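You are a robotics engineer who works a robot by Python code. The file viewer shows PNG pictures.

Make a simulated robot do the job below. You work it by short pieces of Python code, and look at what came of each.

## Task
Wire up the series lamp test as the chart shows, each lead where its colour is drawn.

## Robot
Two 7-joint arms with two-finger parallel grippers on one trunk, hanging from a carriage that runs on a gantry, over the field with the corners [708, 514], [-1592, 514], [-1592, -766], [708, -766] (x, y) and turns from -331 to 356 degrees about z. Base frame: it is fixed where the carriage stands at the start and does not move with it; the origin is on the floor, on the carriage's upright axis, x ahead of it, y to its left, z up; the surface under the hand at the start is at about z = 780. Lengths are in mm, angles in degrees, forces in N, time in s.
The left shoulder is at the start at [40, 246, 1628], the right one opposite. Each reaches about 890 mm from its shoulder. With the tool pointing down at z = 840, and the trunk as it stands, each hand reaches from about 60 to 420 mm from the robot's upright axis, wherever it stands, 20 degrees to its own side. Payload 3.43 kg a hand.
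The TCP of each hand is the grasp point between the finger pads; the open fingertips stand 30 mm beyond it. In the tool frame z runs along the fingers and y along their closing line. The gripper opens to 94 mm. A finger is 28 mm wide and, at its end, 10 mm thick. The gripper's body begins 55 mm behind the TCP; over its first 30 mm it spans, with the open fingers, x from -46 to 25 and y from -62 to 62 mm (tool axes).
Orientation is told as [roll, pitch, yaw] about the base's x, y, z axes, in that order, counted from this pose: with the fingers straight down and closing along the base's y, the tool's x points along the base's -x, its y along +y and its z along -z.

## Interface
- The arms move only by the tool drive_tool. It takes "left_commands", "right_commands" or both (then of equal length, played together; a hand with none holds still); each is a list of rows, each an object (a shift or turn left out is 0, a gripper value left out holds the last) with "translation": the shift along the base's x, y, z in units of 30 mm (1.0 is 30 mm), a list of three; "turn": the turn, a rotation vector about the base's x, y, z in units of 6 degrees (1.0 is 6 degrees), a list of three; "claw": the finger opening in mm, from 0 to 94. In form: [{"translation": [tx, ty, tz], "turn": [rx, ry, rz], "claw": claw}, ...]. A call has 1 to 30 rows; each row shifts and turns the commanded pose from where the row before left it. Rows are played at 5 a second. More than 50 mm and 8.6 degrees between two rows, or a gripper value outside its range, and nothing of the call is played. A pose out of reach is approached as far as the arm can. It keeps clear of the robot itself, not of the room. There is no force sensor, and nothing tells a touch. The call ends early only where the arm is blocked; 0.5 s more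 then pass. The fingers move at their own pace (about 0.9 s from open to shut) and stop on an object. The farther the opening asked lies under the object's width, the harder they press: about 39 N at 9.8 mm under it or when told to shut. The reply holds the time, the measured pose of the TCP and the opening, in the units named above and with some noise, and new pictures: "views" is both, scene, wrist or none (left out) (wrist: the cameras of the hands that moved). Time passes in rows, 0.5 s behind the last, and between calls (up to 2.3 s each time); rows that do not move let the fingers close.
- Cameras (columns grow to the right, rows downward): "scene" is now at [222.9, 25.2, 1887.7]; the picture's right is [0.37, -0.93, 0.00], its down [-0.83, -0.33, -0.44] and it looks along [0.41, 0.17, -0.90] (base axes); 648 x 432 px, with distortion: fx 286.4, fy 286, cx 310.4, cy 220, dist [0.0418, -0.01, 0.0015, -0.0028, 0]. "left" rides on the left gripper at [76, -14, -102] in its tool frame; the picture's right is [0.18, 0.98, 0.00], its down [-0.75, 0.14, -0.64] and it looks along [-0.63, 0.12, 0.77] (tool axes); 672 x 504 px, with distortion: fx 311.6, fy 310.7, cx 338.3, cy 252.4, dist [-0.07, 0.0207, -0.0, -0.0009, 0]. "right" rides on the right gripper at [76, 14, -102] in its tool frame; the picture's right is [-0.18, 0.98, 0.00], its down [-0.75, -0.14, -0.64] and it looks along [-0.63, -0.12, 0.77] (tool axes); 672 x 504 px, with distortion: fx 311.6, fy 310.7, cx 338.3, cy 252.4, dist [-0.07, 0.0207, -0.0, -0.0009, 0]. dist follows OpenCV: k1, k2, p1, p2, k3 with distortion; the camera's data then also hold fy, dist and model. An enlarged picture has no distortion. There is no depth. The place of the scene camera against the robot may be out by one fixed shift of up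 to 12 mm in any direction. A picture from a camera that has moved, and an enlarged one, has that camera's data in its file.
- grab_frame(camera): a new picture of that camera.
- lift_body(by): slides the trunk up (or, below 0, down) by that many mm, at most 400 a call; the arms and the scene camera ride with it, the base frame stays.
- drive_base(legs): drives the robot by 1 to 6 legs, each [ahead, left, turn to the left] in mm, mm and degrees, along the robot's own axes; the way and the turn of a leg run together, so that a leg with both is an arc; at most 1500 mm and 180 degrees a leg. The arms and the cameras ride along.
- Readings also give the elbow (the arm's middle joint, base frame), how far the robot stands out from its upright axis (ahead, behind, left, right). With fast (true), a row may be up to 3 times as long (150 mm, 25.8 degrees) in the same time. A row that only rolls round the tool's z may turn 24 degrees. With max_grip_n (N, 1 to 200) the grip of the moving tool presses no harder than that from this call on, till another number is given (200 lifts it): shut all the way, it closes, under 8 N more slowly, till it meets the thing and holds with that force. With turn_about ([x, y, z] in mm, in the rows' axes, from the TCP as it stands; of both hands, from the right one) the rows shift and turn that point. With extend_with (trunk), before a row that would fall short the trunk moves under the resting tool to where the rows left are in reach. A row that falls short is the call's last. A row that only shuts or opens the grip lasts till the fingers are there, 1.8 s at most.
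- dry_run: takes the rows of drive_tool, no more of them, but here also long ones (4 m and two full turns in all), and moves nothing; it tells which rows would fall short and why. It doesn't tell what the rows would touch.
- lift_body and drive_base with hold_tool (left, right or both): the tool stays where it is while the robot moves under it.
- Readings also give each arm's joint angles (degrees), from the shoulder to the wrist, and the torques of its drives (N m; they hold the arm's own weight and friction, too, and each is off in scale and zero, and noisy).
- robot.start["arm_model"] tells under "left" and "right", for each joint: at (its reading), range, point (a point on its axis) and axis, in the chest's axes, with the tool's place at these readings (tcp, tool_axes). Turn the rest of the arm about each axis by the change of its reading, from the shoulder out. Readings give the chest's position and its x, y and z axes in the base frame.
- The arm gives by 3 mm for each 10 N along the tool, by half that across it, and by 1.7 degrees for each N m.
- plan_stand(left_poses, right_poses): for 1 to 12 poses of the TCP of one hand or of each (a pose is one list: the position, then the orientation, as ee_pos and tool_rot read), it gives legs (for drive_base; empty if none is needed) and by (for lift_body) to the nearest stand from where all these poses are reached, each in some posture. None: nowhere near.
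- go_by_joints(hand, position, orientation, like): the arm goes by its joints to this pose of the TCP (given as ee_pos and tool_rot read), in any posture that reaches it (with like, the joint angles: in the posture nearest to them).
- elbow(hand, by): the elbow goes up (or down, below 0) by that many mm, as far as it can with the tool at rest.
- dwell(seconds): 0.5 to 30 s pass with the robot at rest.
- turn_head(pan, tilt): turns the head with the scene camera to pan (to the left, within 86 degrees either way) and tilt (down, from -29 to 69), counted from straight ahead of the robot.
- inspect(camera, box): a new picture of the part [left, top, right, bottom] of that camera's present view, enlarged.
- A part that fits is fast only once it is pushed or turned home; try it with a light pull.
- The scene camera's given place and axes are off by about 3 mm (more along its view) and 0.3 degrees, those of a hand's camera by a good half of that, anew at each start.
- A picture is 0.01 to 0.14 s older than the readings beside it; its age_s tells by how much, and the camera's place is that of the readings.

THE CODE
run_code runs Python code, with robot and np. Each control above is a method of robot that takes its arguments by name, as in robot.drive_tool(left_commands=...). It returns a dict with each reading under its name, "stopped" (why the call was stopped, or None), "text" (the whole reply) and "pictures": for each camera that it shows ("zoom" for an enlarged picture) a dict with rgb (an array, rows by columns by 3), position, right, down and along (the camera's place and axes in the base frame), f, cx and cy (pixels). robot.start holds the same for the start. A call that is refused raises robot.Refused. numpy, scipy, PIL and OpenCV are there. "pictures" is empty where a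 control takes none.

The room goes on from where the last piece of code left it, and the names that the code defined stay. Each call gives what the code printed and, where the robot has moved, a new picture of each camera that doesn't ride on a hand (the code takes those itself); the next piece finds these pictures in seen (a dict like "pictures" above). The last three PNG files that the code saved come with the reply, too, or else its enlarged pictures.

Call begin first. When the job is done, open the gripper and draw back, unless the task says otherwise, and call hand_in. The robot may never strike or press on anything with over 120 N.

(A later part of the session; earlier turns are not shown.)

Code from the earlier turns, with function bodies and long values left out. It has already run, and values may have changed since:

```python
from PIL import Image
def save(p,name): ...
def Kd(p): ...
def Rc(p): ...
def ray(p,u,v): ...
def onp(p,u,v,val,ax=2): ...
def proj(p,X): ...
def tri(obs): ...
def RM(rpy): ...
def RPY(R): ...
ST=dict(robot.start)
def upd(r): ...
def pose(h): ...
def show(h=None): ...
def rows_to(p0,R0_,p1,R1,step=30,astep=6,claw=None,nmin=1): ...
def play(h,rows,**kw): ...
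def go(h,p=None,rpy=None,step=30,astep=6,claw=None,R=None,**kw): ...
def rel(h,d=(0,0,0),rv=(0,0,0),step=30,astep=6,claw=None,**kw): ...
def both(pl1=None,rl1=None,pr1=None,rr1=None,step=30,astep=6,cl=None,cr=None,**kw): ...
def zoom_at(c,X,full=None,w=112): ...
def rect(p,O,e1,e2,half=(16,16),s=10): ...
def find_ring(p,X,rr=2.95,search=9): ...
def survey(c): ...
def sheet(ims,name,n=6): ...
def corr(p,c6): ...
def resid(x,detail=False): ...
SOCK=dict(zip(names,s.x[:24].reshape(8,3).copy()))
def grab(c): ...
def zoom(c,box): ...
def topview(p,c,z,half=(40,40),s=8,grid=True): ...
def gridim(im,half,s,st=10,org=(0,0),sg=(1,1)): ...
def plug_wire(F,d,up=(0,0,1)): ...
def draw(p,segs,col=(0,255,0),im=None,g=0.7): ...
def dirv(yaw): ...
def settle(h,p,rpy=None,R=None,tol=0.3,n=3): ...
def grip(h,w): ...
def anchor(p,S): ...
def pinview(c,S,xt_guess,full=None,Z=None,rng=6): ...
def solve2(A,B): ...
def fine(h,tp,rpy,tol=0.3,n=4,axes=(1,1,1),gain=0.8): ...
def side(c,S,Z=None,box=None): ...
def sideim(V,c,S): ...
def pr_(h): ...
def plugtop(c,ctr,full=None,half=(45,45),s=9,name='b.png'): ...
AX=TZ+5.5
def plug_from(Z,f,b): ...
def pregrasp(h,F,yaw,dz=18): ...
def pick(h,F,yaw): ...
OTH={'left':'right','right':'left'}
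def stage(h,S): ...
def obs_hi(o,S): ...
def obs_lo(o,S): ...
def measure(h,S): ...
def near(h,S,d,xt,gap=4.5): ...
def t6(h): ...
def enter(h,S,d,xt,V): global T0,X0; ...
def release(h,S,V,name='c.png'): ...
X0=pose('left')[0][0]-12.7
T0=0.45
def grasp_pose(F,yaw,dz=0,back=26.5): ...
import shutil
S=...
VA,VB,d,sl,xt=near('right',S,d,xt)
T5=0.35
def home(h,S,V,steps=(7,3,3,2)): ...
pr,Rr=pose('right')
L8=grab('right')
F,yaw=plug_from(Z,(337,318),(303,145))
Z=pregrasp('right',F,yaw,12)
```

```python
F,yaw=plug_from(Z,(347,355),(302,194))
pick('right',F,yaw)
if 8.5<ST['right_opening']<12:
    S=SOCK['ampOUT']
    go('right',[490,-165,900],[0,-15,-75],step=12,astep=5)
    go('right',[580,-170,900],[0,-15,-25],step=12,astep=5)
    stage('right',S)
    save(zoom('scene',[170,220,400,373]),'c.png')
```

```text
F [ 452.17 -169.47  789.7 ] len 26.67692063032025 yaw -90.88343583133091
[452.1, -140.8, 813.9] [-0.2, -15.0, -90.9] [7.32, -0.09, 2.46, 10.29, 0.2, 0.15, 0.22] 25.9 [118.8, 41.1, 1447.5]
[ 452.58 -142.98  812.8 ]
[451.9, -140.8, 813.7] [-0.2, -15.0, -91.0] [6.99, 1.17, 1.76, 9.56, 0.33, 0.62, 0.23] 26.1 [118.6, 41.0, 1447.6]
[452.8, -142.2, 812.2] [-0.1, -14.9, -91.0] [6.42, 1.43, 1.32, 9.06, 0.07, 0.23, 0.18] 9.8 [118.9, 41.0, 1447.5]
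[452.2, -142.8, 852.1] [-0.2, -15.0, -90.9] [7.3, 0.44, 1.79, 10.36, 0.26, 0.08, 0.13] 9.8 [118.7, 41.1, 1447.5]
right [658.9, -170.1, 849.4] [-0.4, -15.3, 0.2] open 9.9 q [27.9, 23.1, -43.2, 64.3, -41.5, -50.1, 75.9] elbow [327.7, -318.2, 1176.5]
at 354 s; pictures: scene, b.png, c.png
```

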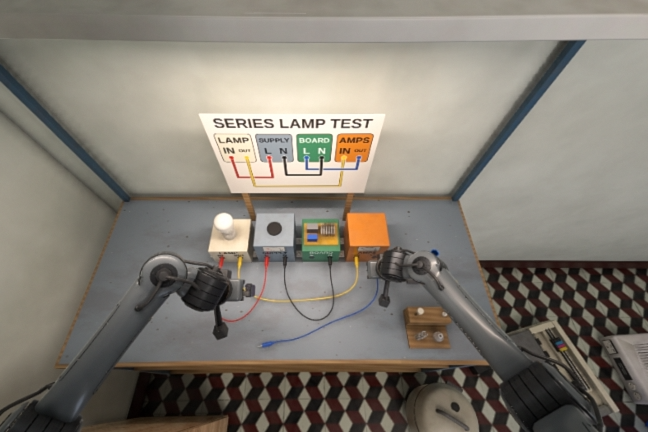

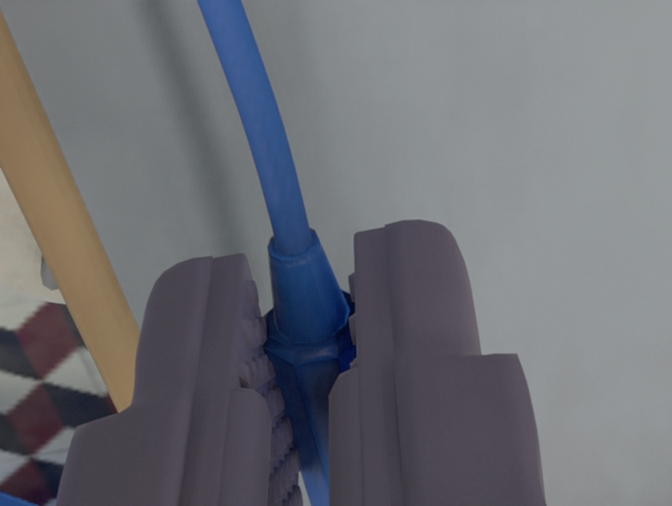

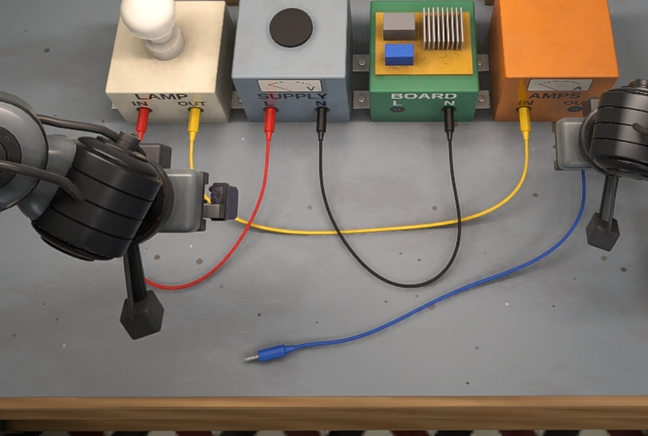

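```python
pl,Rl=pose('left')
print(robot.dry_run(left_commands=rows_to(pl,Rl,[632,2,985],RM([0,-18,-66]),step=100,astep=10))['text'])
go('left',[590,120,980],[0,-18,-30])
VA,VB,d,sl,xt=measure('right',S)
```

```text
every row is in reach
view left ring 0.89 shift [ 0.  -2.3 -0.9] e2 [ 0.    0.67 -0.74]: tip x -16.5 off -1.11 slope -0.5 deg
left [631.6, 2.9, 986.5] [-0.4, -18.2, -65.9] open 93.8 q [47.3, 8.2, -58.8, 68.2, -69.9, -39.2, 57.5] elbow [419.1, 310.5, 1227.9]
right [659.3, -170.0, 849.0] [-0.4, -15.3, 0.2] open 9.8 q [28.0, 23.0, -43.3, 63.8, -41.2, -49.9, 75.7] elbow [330.6, -317.2, 1180.2]
view left ring 0.89 shift [ 0.  -1.3  1.2] e2 [ 0.    0.27 -0.96]: tip x -16.6 off -1.10 slope -0.9 deg
left [628.7, -24.3, 872.8] [0.0, -44.9, -64.8] open 93.8 q [32.5, 11.1, -63.1, 59.4, -28.3, -12.1, 27.5] elbow [351.4, 326.1, 1173.3]
right [659.4, -170.0, 849.0] [-0.4, -15.3, 0.2] open 9.8 q [28.0, 23.0, -43.3, 63.8, -41.2, -49.9, 75.7] elbow [331.5, -316.4, 1176.0]
offset y,z [-0.56  0.99] slopes [0.4  1.06] tip x -16.583186959718887 [0.06 0.06]
at 361 s; pictures: scene, a.png, b.png
```

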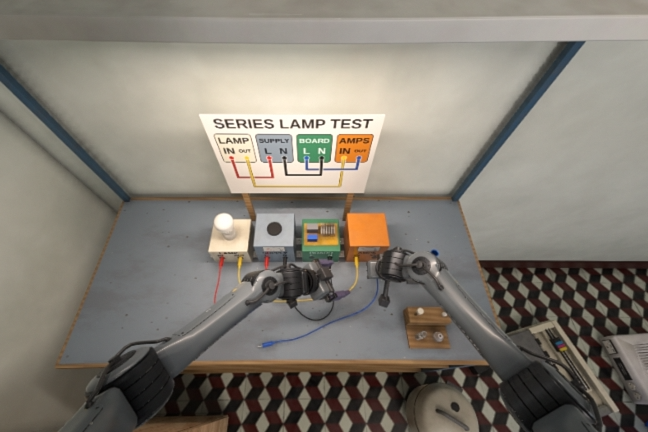

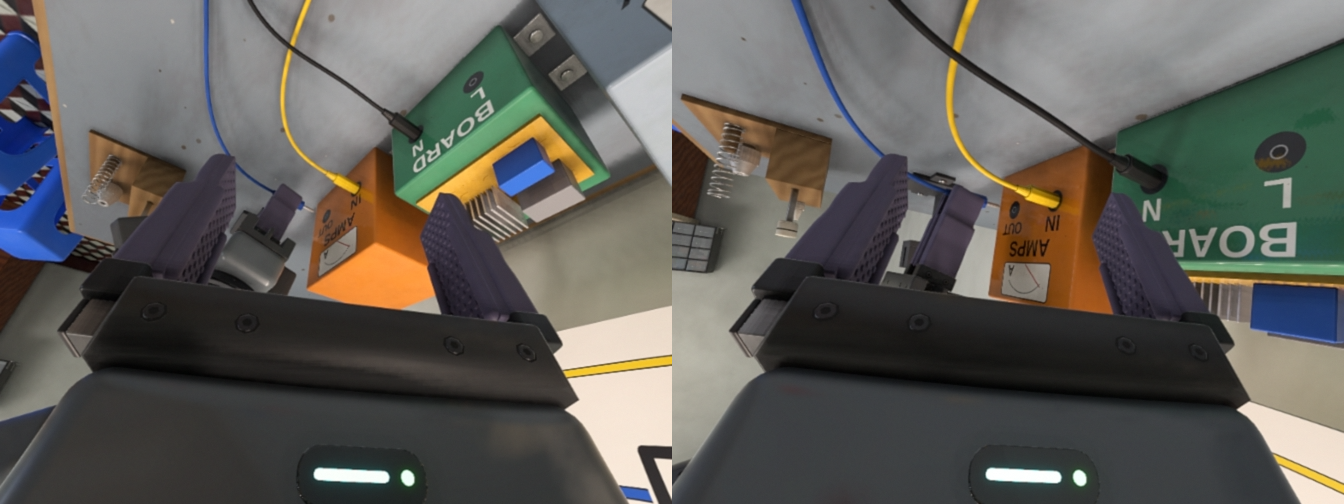

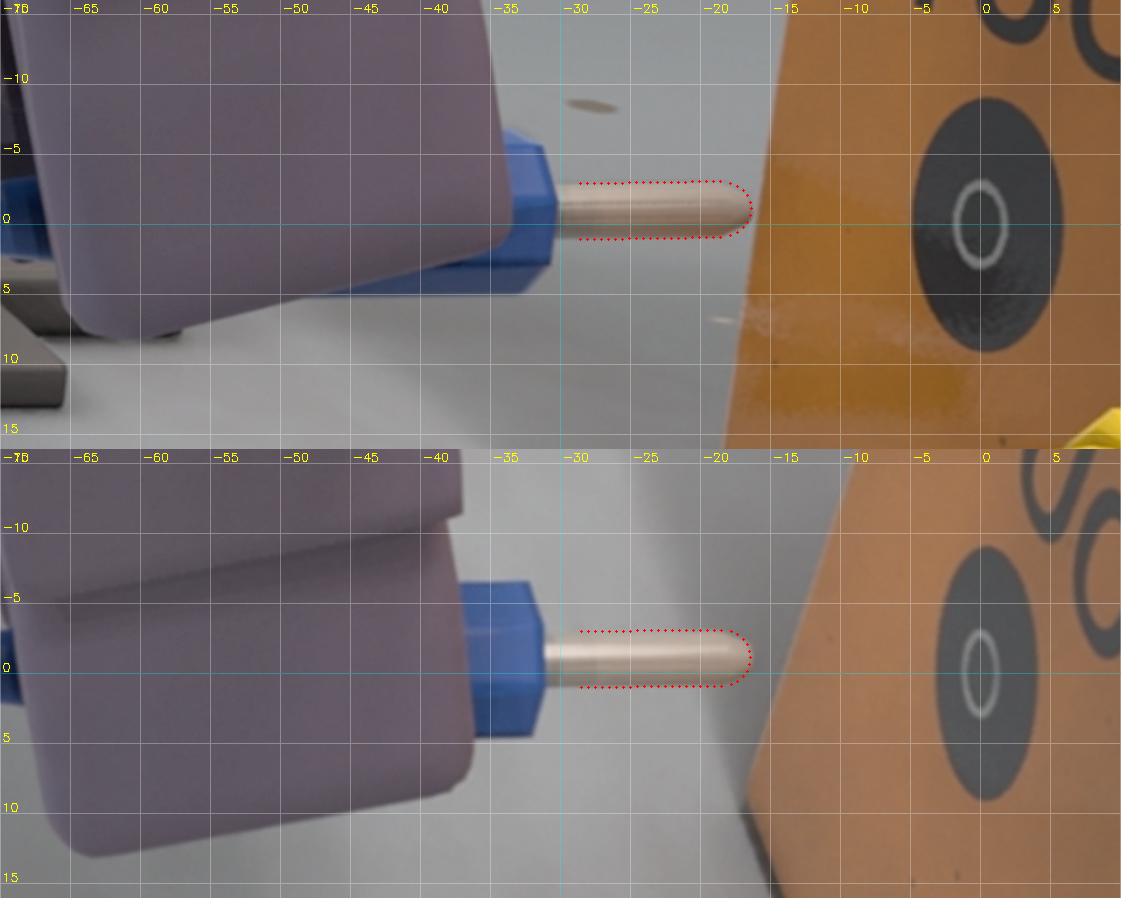

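```python
VA,VB,d,sl,xt=near('right',S,d,xt); shutil.copy('b.png','a.png')
T5=ST['right_joint torques'][4]
if np.abs(d).max()<1.5 and -7<xt<-2: enter('right',S,d,xt,VB)
```

```text
[670.7, -167.6, 847.9] [-0.4, -15.3, 0.2] [16.61, 2.67, 5.16, 8.64, 0.45, 0.48, 0.16] 9.8 [119.8, 41.5, 1448.4]
view left ring 0.86 shift [ 0.  -1.4  1.2] e2 [ 0.    0.27 -0.96]: tip x -4.4 off 0.69 slope -0.1 deg
view left ring 0.85 shift [0.  0.8 0.2] e2 [ 0.    0.68 -0.74]: tip x -4.9 off 0.50 slope -0.7 deg
offset y,z [-0.06 -0.74] slopes [-1.23 -0.22] tip x -4.583848272176965 [0.14 0.14]
[675.3, -168.8, 848.8] [-0.4, -15.3, 0.2] [16.27, 1.78, 5.19, 8.29, 0.34, 0.39, 0.15] 9.8 [119.8, 41.5, 1448.4]
[678.7, -168.1, 848.8] [-0.3, -15.2, 0.2] [17.8, 1.8, 5.2, 8.53, 0.54, 0.57, 0.18] 9.8 [119.7, 41.5, 1448.4]
   depth 3.4  dT 0.05
[682.7, -167.8, 848.8] [-0.3, -15.1, 0.2] [19.21, 1.64, 6.23, 8.81, 1.04, 0.62, 0.25] 9.8 [119.4, 41.6, 1448.4]
   depth 7.4  dT 0.10
at 368 s; pictures: scene, a.png, b.png
```

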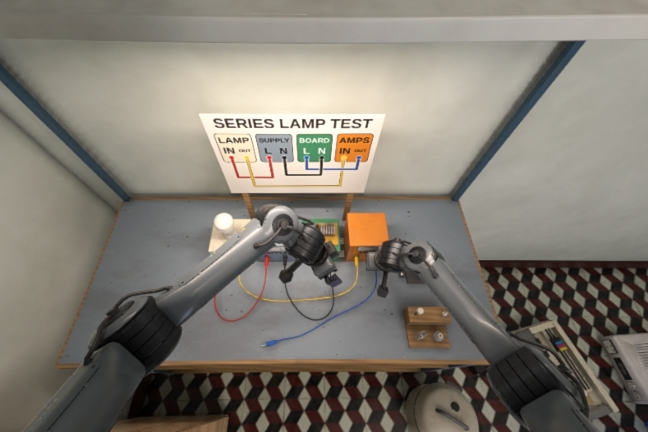

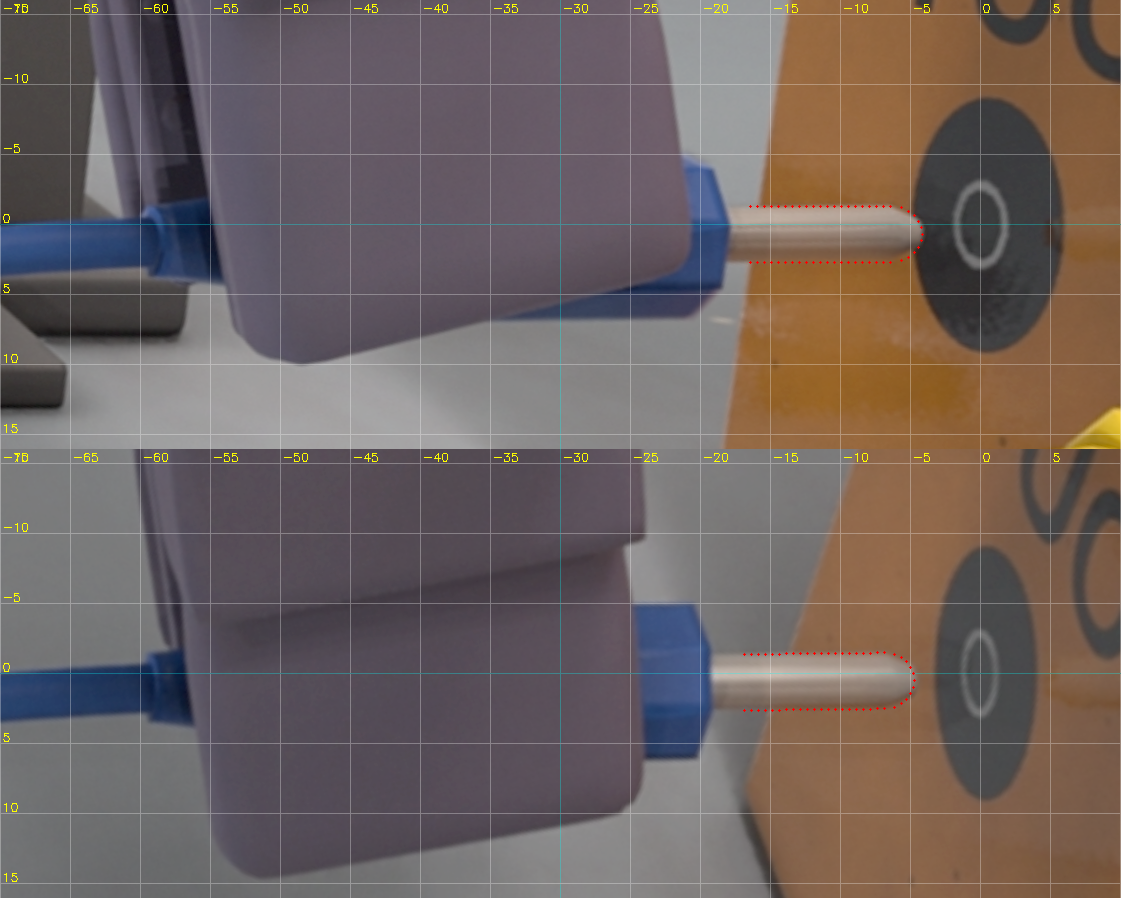

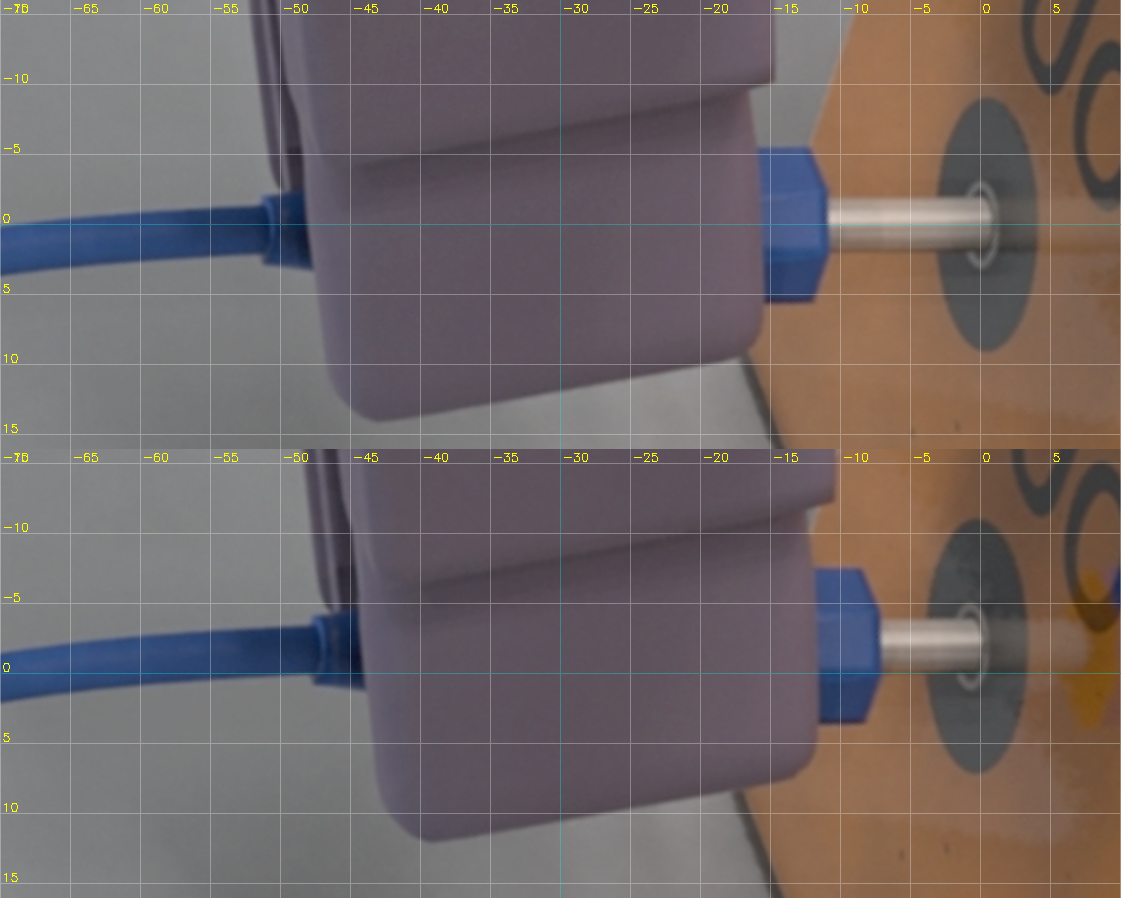

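```python
home('right',S,VB)
release('right',S,VB)
```

```text
depth 12.3  dT 2.03
   depth 14.9  dT 2.28
   depth 16.4  dT 2.73
   depth 16.6  dT 3.91
[691.9, -168.6, 849.1] [-0.6, -14.7, 0.2] [23.2, 2.33, 7.3, 8.21, 3.32, 1.37, 0.19] 9.8 [118.4, 40.8, 1449.2]
   back: depth 16.5  dT 2.37
   back: depth 16.4  dT 1.40
   back: depth 16.3  dT 0.43
   back: depth 16.2  dT -0.18
   back: depth 16.2  dT -0.76
   again: depth 16.5  dT 3.09
   rest: depth 16.3  dT 0.52
[691.6, -168.5, 848.8] [-0.4, -15.0, 0.3] [19.09, 1.81, 5.48, 9.11, 0.86, 0.65, 0.2] 9.8 [119.0, 41.4, 1448.3]
at 380 s; pictures: scene, b.png, c.png
```

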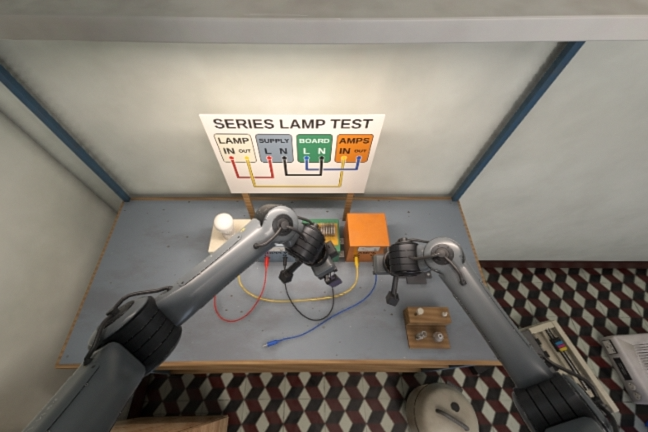

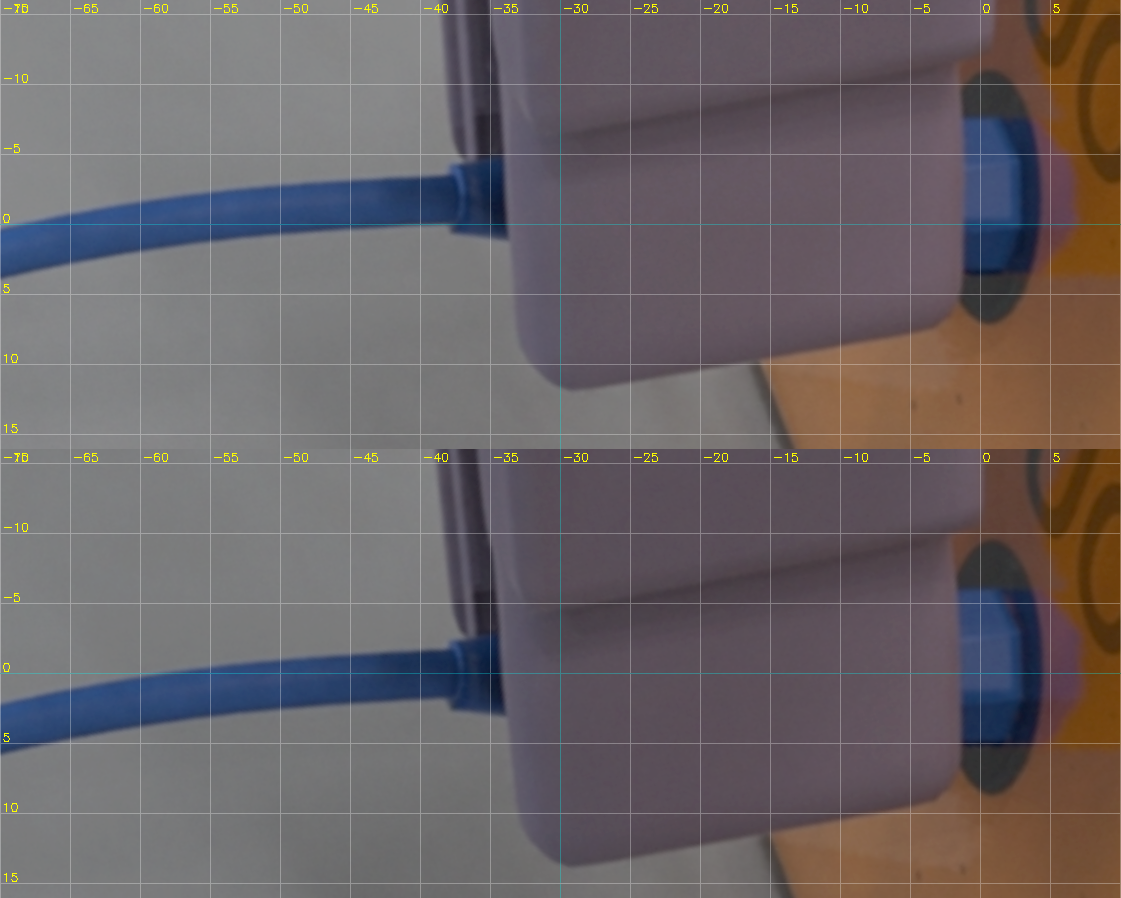

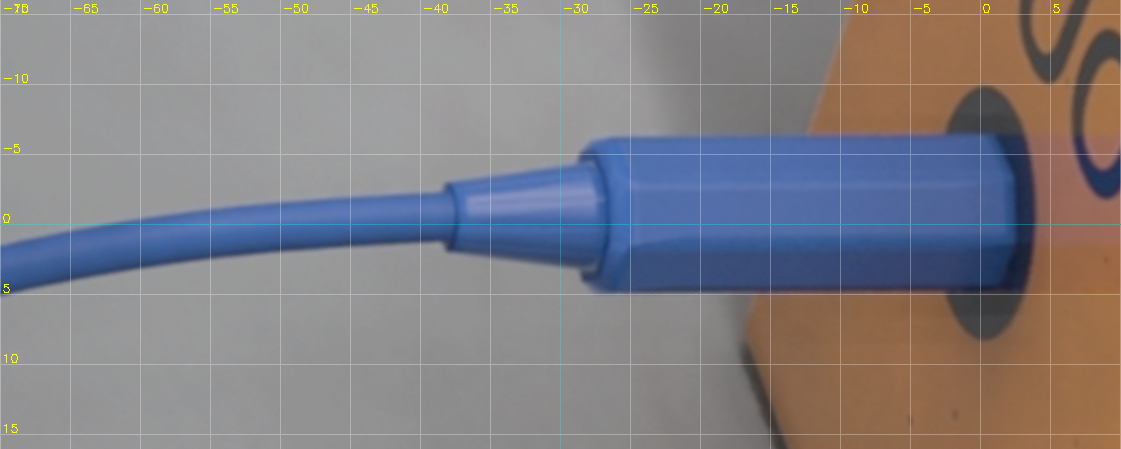

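```python
go('right',[610,-140,960],[0,-15,0],claw=94)
go('left',[560,200,950],[0,-15,0]); upd(robot.elbow(hand='left',by=-100))
r=upd(robot.drive_base(legs=[[-10,-50,0]])); show()
Sc=zoom('scene',[170,220,400,373]); save(Sc,'c.png')
pl,Rl=pose('left')
print(robot.dry_run(left_commands=rows_to(pl,Rl,[470,145,875],RM([0,-15,110]),step=100,astep=10))['text'])
```

```text
left [549.9, 151.9, 949.4] [0.0, -15.1, 0.0] open 93.8 q [2.4, 9.0, -11.8, 100.3, -57.1, -82.6, 70.4] elbow [196.3, 288.3, 1112.8]
right [598.6, -188.9, 959.7] [0.0, -15.1, 0.0] open 93.5 q [22.3, 22.6, -28.6, 88.9, -77.3, -65.9, 104.1] elbow [299.9, -369.1, 1164.5]
every row is in reach
at 387 s; pictures: scene, c.png
```

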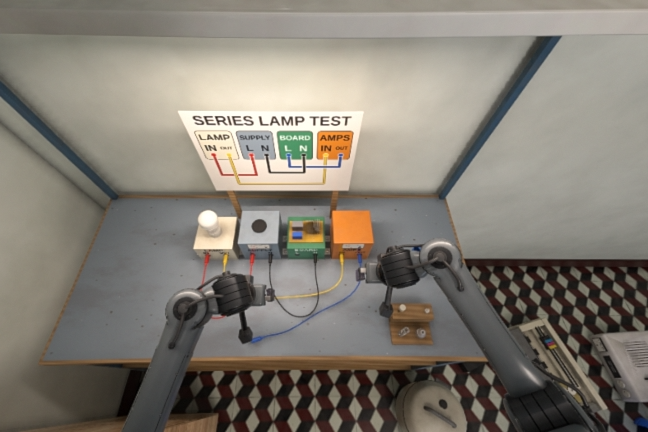

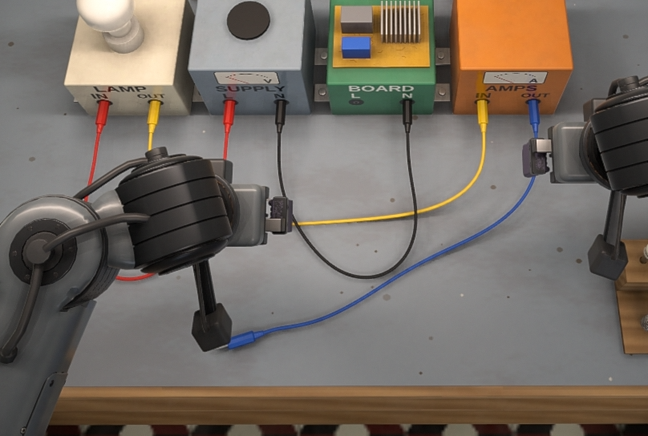

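```python
print(onp(Sc,241,340,AX))
go('left',[470,145,875],[0,-15,108],claw=28); show('left')
L8=grab('left'); save(L8,'a.png')
Z=zoom_at('left',[462,158,AX],L8,150); Image.fromarray(draw(Z,[])).save('b.png')
```

```text
[467.38 155.74 784.2 ]
left [469.9, 145.1, 874.9] [-0.3, -15.1, 107.9] open 28.4 q [1.0, 11.6, -34.7, 91.9, 4.2, -98.0, 137.7] elbow [181.9, 291.5, 1112.4]
at 391 s; pictures: scene, a.png, b.png
```

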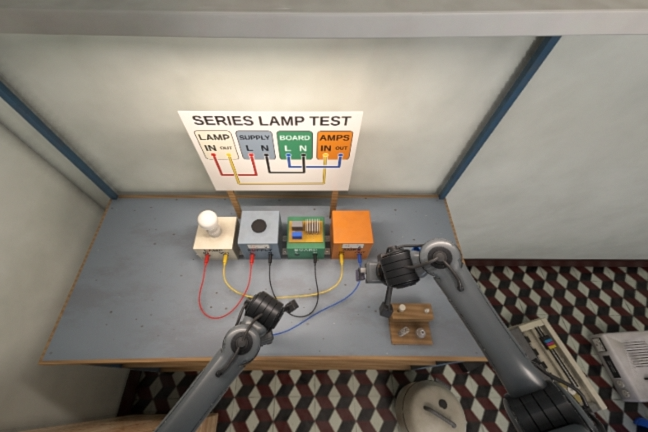

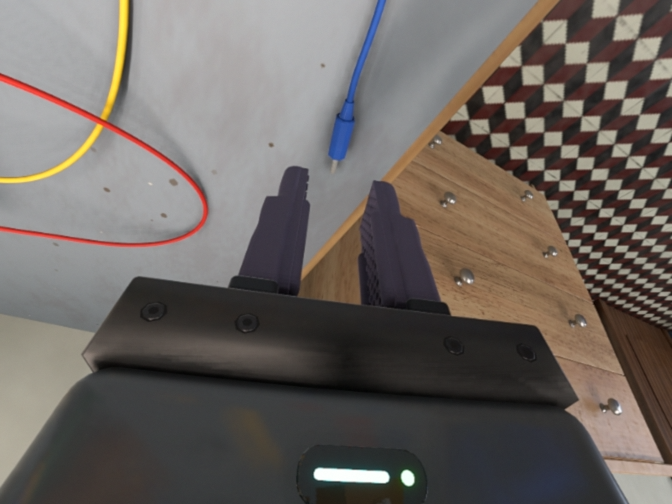

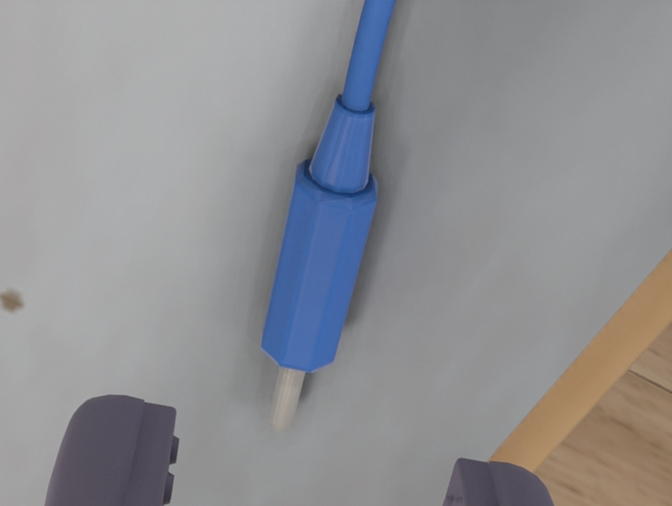

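```python
F,yaw=plug_from(Z,(295,369),(335,205))
Z=pregrasp('left',F,yaw,12)
```

```text
F [459.9  173.76 789.7 ] len 27.40478542907414 yaw 106.76338714671634
left [467.5, 148.4, 826.2] [0.0, -14.9, 106.9] open 26.6 q [1.4, 10.3, -34.8, 83.0, 4.5, -89.9, 136.5] elbow [184.3, 282.9, 1110.3]
[467.54 148.39 824.8 ] [0, -15, 106.76338714671634]
at 392 s; pictures: scene, a.png, b.png
```

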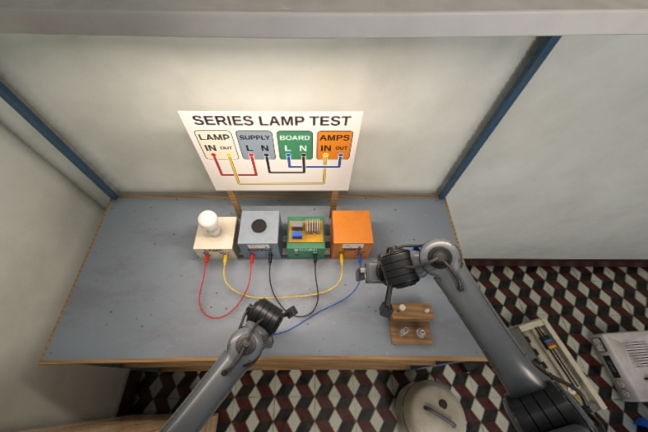

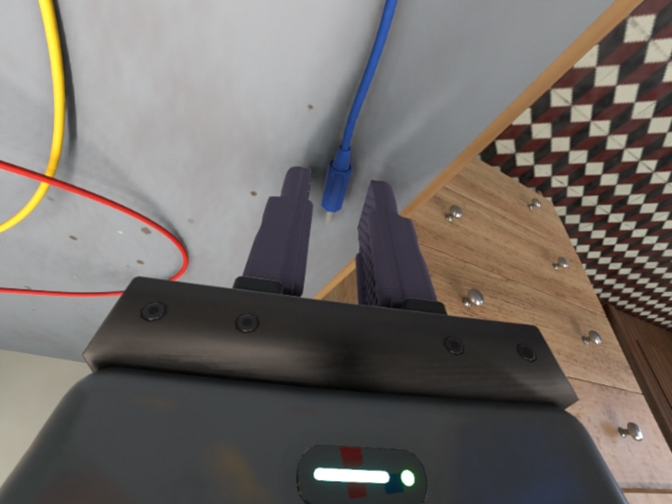

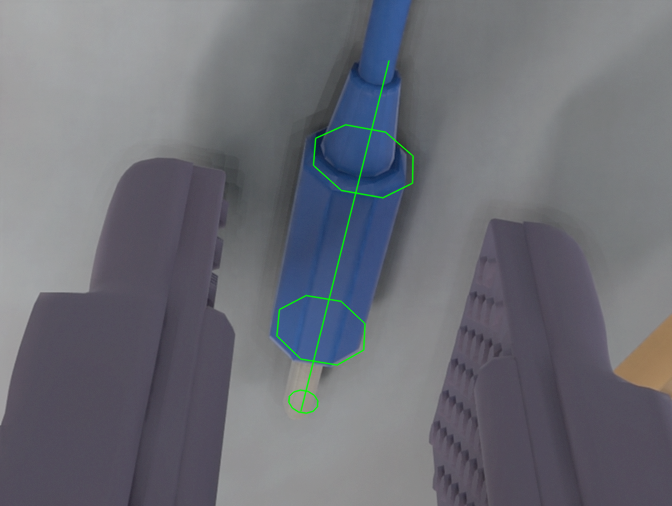

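```python
F,yaw=plug_from(Z,(309,364),(353,198))
pick('left',F-0.7*dirv(yaw),yaw); shutil.copy('b.png','c.png')
if 8.5<ST['left_opening']<12:
    S=SOCK['brdL']
    go('left',[500,100,895],[0,-15,75],step=12,astep=5)
    go('left',[580,50,895],[0,-15,20],step=12,astep=5)
    stage('left',S)
    go('right',[610,-160,980],[0,-18,30])
    VA,VB,d,sl,xt=measure('left',S)
```

```text
F [460.74 174.75 789.7 ] len 26.910848748009396 yaw 106.14638739442852
[468.2, 147.7, 812.6] [0.1, -14.9, 105.9] [8.13, -1.3, 1.92, 8.77, -0.01, 0.22, -0.33] 26.6 [109.3, -7.8, 1447.8]
[468.3  148.62 812.8 ]
[468.3, 147.7, 812.6] [0.0, -14.9, 105.9] [8.91, -1.36, 1.79, 7.79, 0.11, -0.01, -0.21] 9.7 [109.3, -7.9, 1447.7]
[467.8, 147.6, 852.7] [0.1, -14.9, 105.9] [8.46, -0.83, 2.8, 8.34, 0.16, -0.08, -0.25] 9.7 [109.4, -7.9, 1447.7]
left [658.2, 38.6, 847.0] [0.3, -15.3, 0.2] open 9.7 q [33.0, 3.6, -49.0, 50.7, -28.9, -56.8, 72.0] elbow [349.3, 236.7, 1175.0]
view right ring 0.85 shift [ 0.  -1.9  3.8] e2 [ 0.   -0.67 -0.74]: tip x -20.7 off 1.13 slope -0.1 deg
left [658.1, 38.9, 847.0] [0.3, -15.2, 0.0] open 9.7 q [32.9, 3.7, -49.0, 50.8, -29.0, -56.8, 72.1] elbow [349.3, 236.7, 1175.0]
right [632.7, -134.0, 985.0] [-0.1, -18.0, 66.1] open 93.5 q [42.4, 27.5, -50.5, 79.0, -74.1, -32.4, 50.0] elbow [374.3, -389.1, 1231.3]
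view right ring 0.90 shift [0.  0.8 0.9] e2 [ 0.   -0.27 -0.96]: tip x -20.3 off 0.94 slope -0.3 deg
left [658.2, 39.0, 847.4] [0.3, -15.3, 0.2] open 9.7 q [32.9, 3.7, -48.9, 50.9, -29.0, -56.9, 72.1] elbow [349.3, 236.7, 1175.0]
right [625.5, -106.6, 875.5] [-0.2, -44.8, 64.9] open 93.5 q [26.0, 26.7, -48.4, 66.5, -39.9, -6.1, 20.2] elbow [305.6, -385.9, 1176.0]
offset y,z [-0.88 -0.73] slopes [-0.44  0.48] tip x -20.734429790426475 [0.07 0.07]
at 408 s; pictures: scene, c.png, a.png, b.png
```

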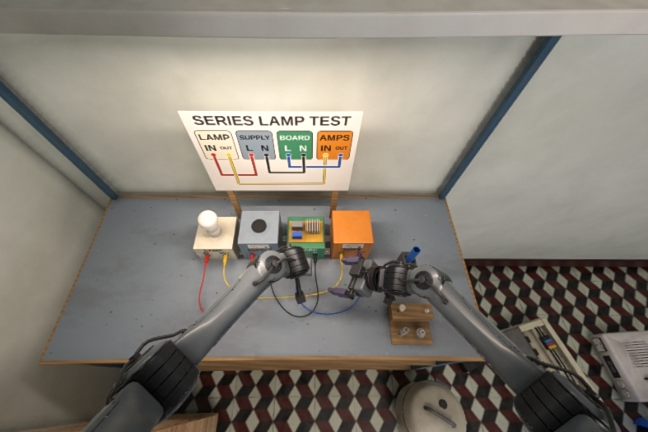

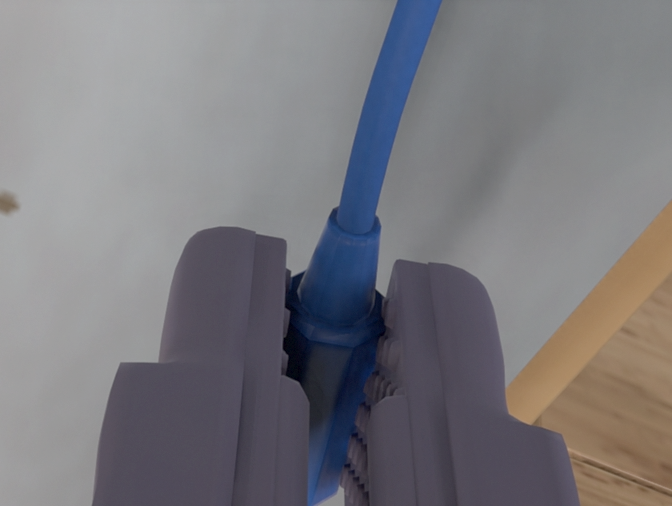

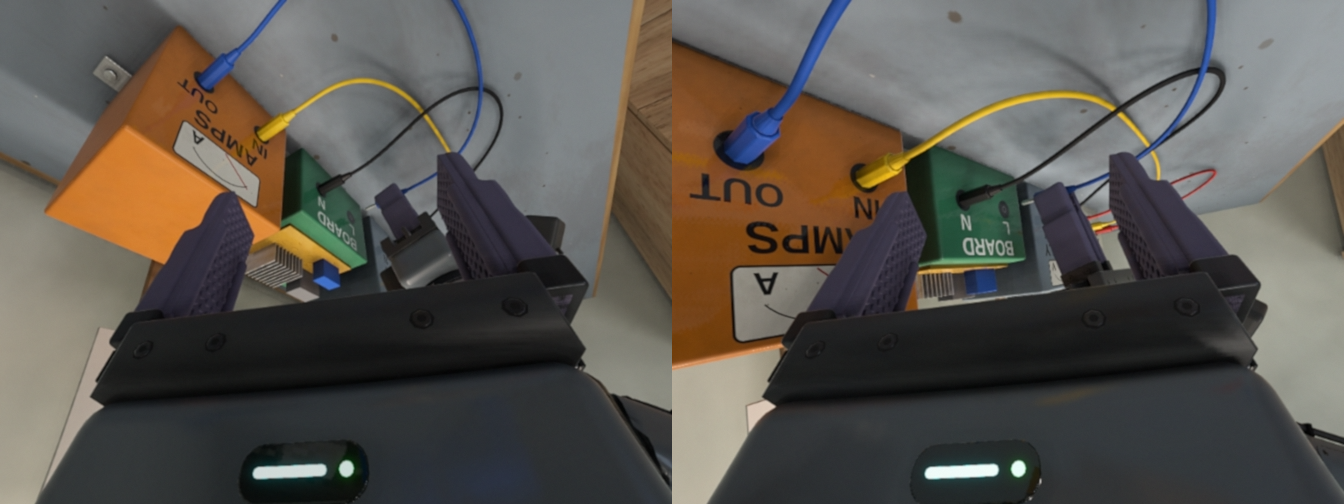

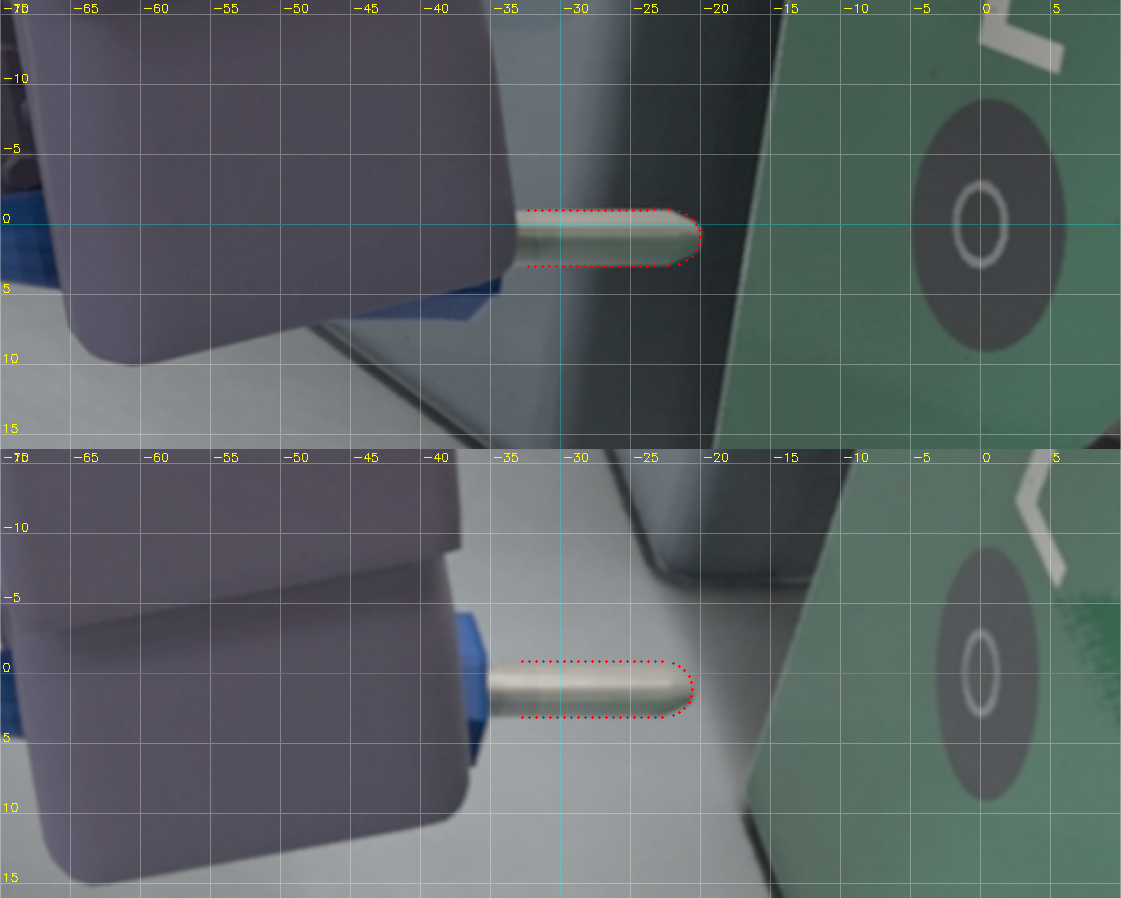

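```python
pl,Rl=pose('left')
t=robot.dry_run(left_commands=rows_to(pl,Rl,[708,38.5,848],Rl,step=10))['text']; print(t)
if 'every row' in t:
    VA,VB,d,sl,xt=near('left',S,d,xt); shutil.copy('b.png','a.png')
    T5=ST['left_joint torques'][4]
    if np.abs(d).max()<1.5 and -7<xt<-2: enter('left',S,d,xt,VB)
```

```text
every row is in reach
[675.3, 39.2, 847.2] [0.4, -15.3, 0.1] [18.29, -2.71, 4.22, 7.6, 0.35, 0.24, -0.23] 9.7 [110.8, -6.0, 1447.4]
view right ring 0.82 shift [0.  1.  0.8] e2 [ 0.   -0.27 -0.96]: tip x -3.8 off 0.86 slope 0.0 deg
view right ring 0.82 shift [ 0.  -0.8  1.5] e2 [ 0.   -0.67 -0.74]: tip x -4.3 off 0.86 slope -0.0 deg
offset y,z [-0.43 -0.77] slopes [ 0. -0.] tip x -4.179229413825169 [0.13 0.13]
[677.8, 40.3, 848.9] [0.3, -15.1, 0.2] [19.57, -4.25, 4.39, 7.19, 0.37, 0.44, -0.24] 9.7 [110.8, -6.0, 1447.4]
[681.4, 39.4, 847.9] [0.3, -15.2, 0.2] [20.32, -3.39, 4.8, 7.25, 0.57, 0.29, -0.21] 9.7 [110.8, -6.1, 1447.4]
   depth 1.9  dT -0.01
[687.1, 39.5, 848.5] [0.3, -15.1, 0.1] [20.68, -3.33, 4.36, 7.13, 0.78, 0.43, -0.23] 9.7 [110.6, -6.0, 1447.4]
   depth 7.6  dT 0.13
at 416 s; pictures: scene, a.png, b.png
```

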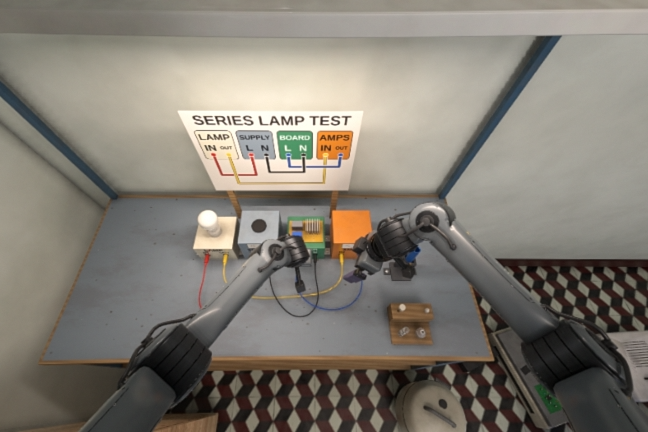

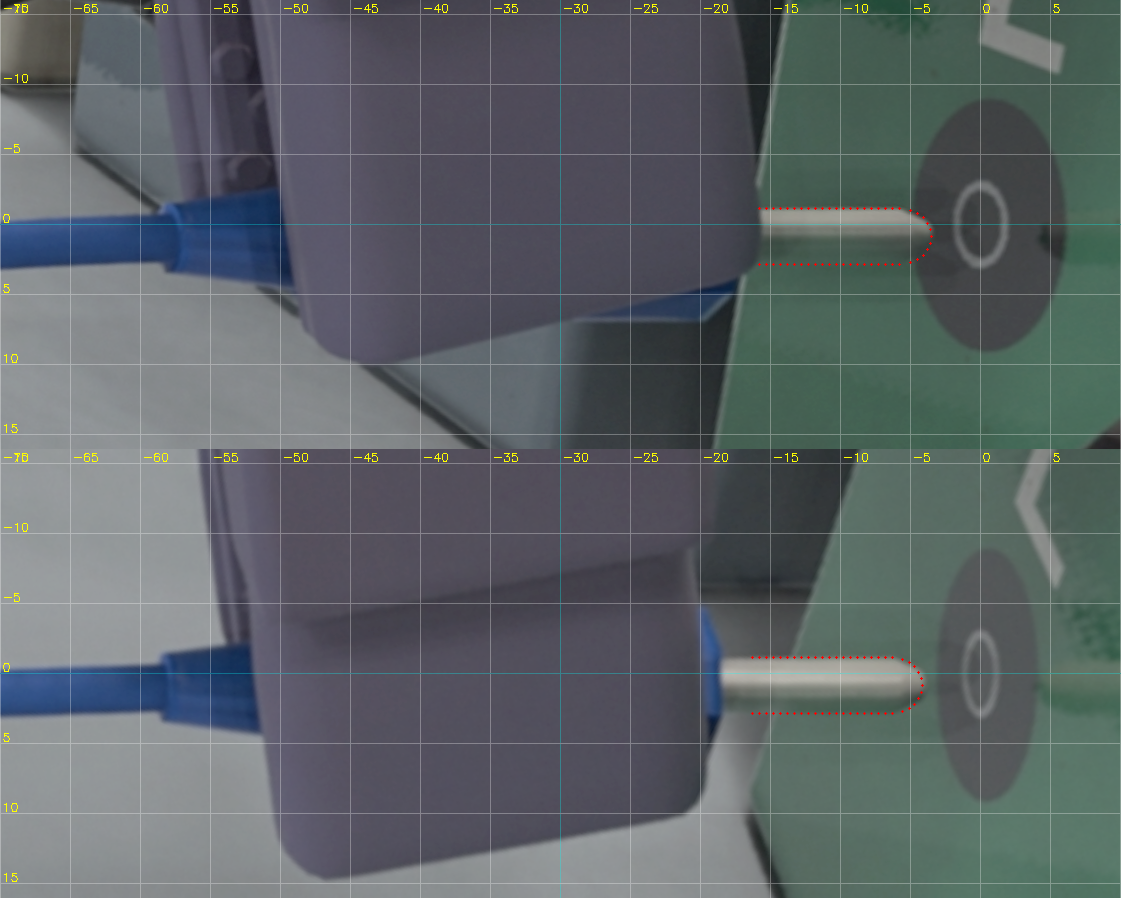

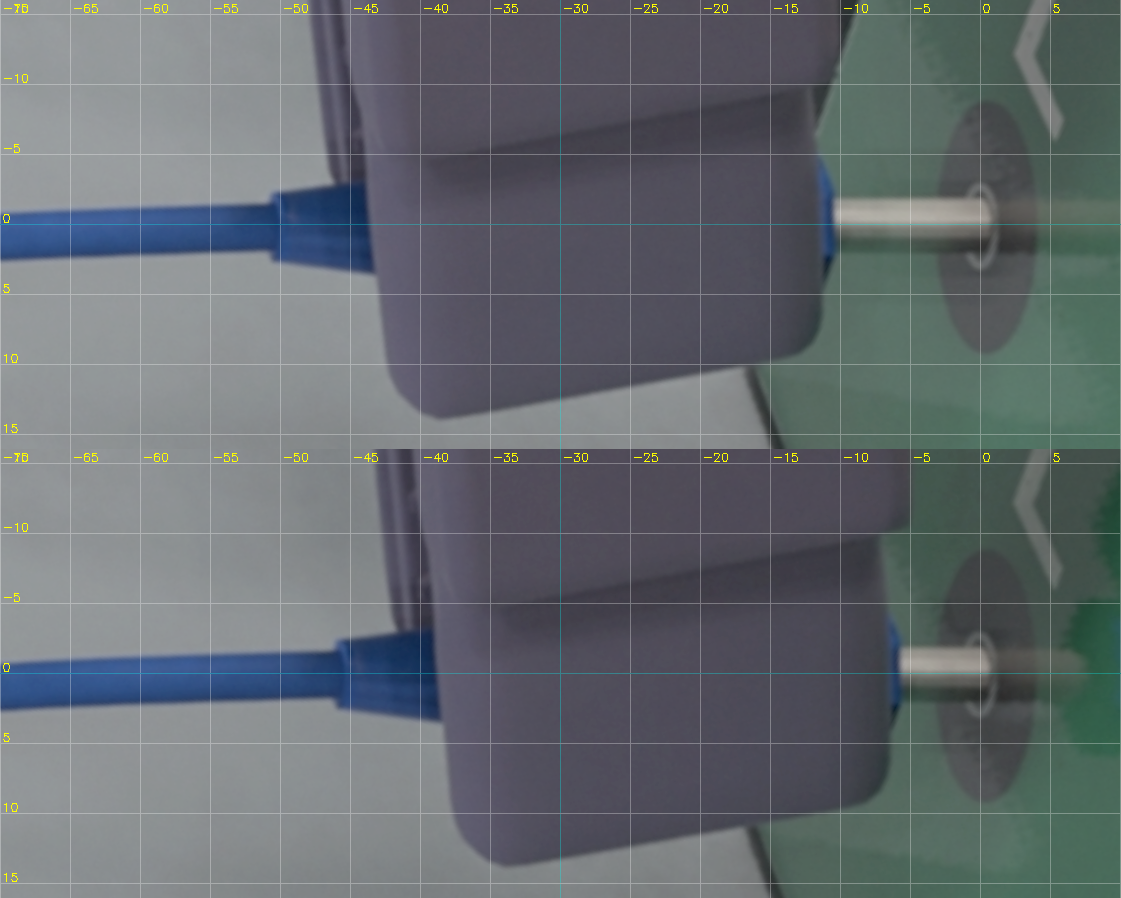

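```python
home('left',S,VB)
release('left',S,VB)
```

```text
depth 11.6  dT 1.70
   depth 14.5  dT 1.92
   depth 15.7  dT 2.86
   depth 15.7  dT 3.87
[695.2, 39.9, 848.4] [0.6, -14.7, -0.2] [25.45, -1.87, 5.25, 7.48, 2.96, 2.17, -0.31] 9.7 [108.5, -6.4, 1448.1]
   back: depth 15.7  dT 2.51
   back: depth 15.6  dT 1.13
   back: depth 15.5  dT 0.74
   back: depth 15.4  dT -0.13
   back: depth 15.4  dT -0.79
   again: depth 15.7  dT 3.14
   rest: depth 15.5  dT 0.72
[695.0, 40.0, 848.2] [0.3, -15.0, -0.1] [20.86, -3.37, 3.87, 7.34, 0.83, 0.58, -0.27] 9.7 [109.1, -8.0, 1447.9]
at 427 s; pictures: scene, b.png, c.png
```

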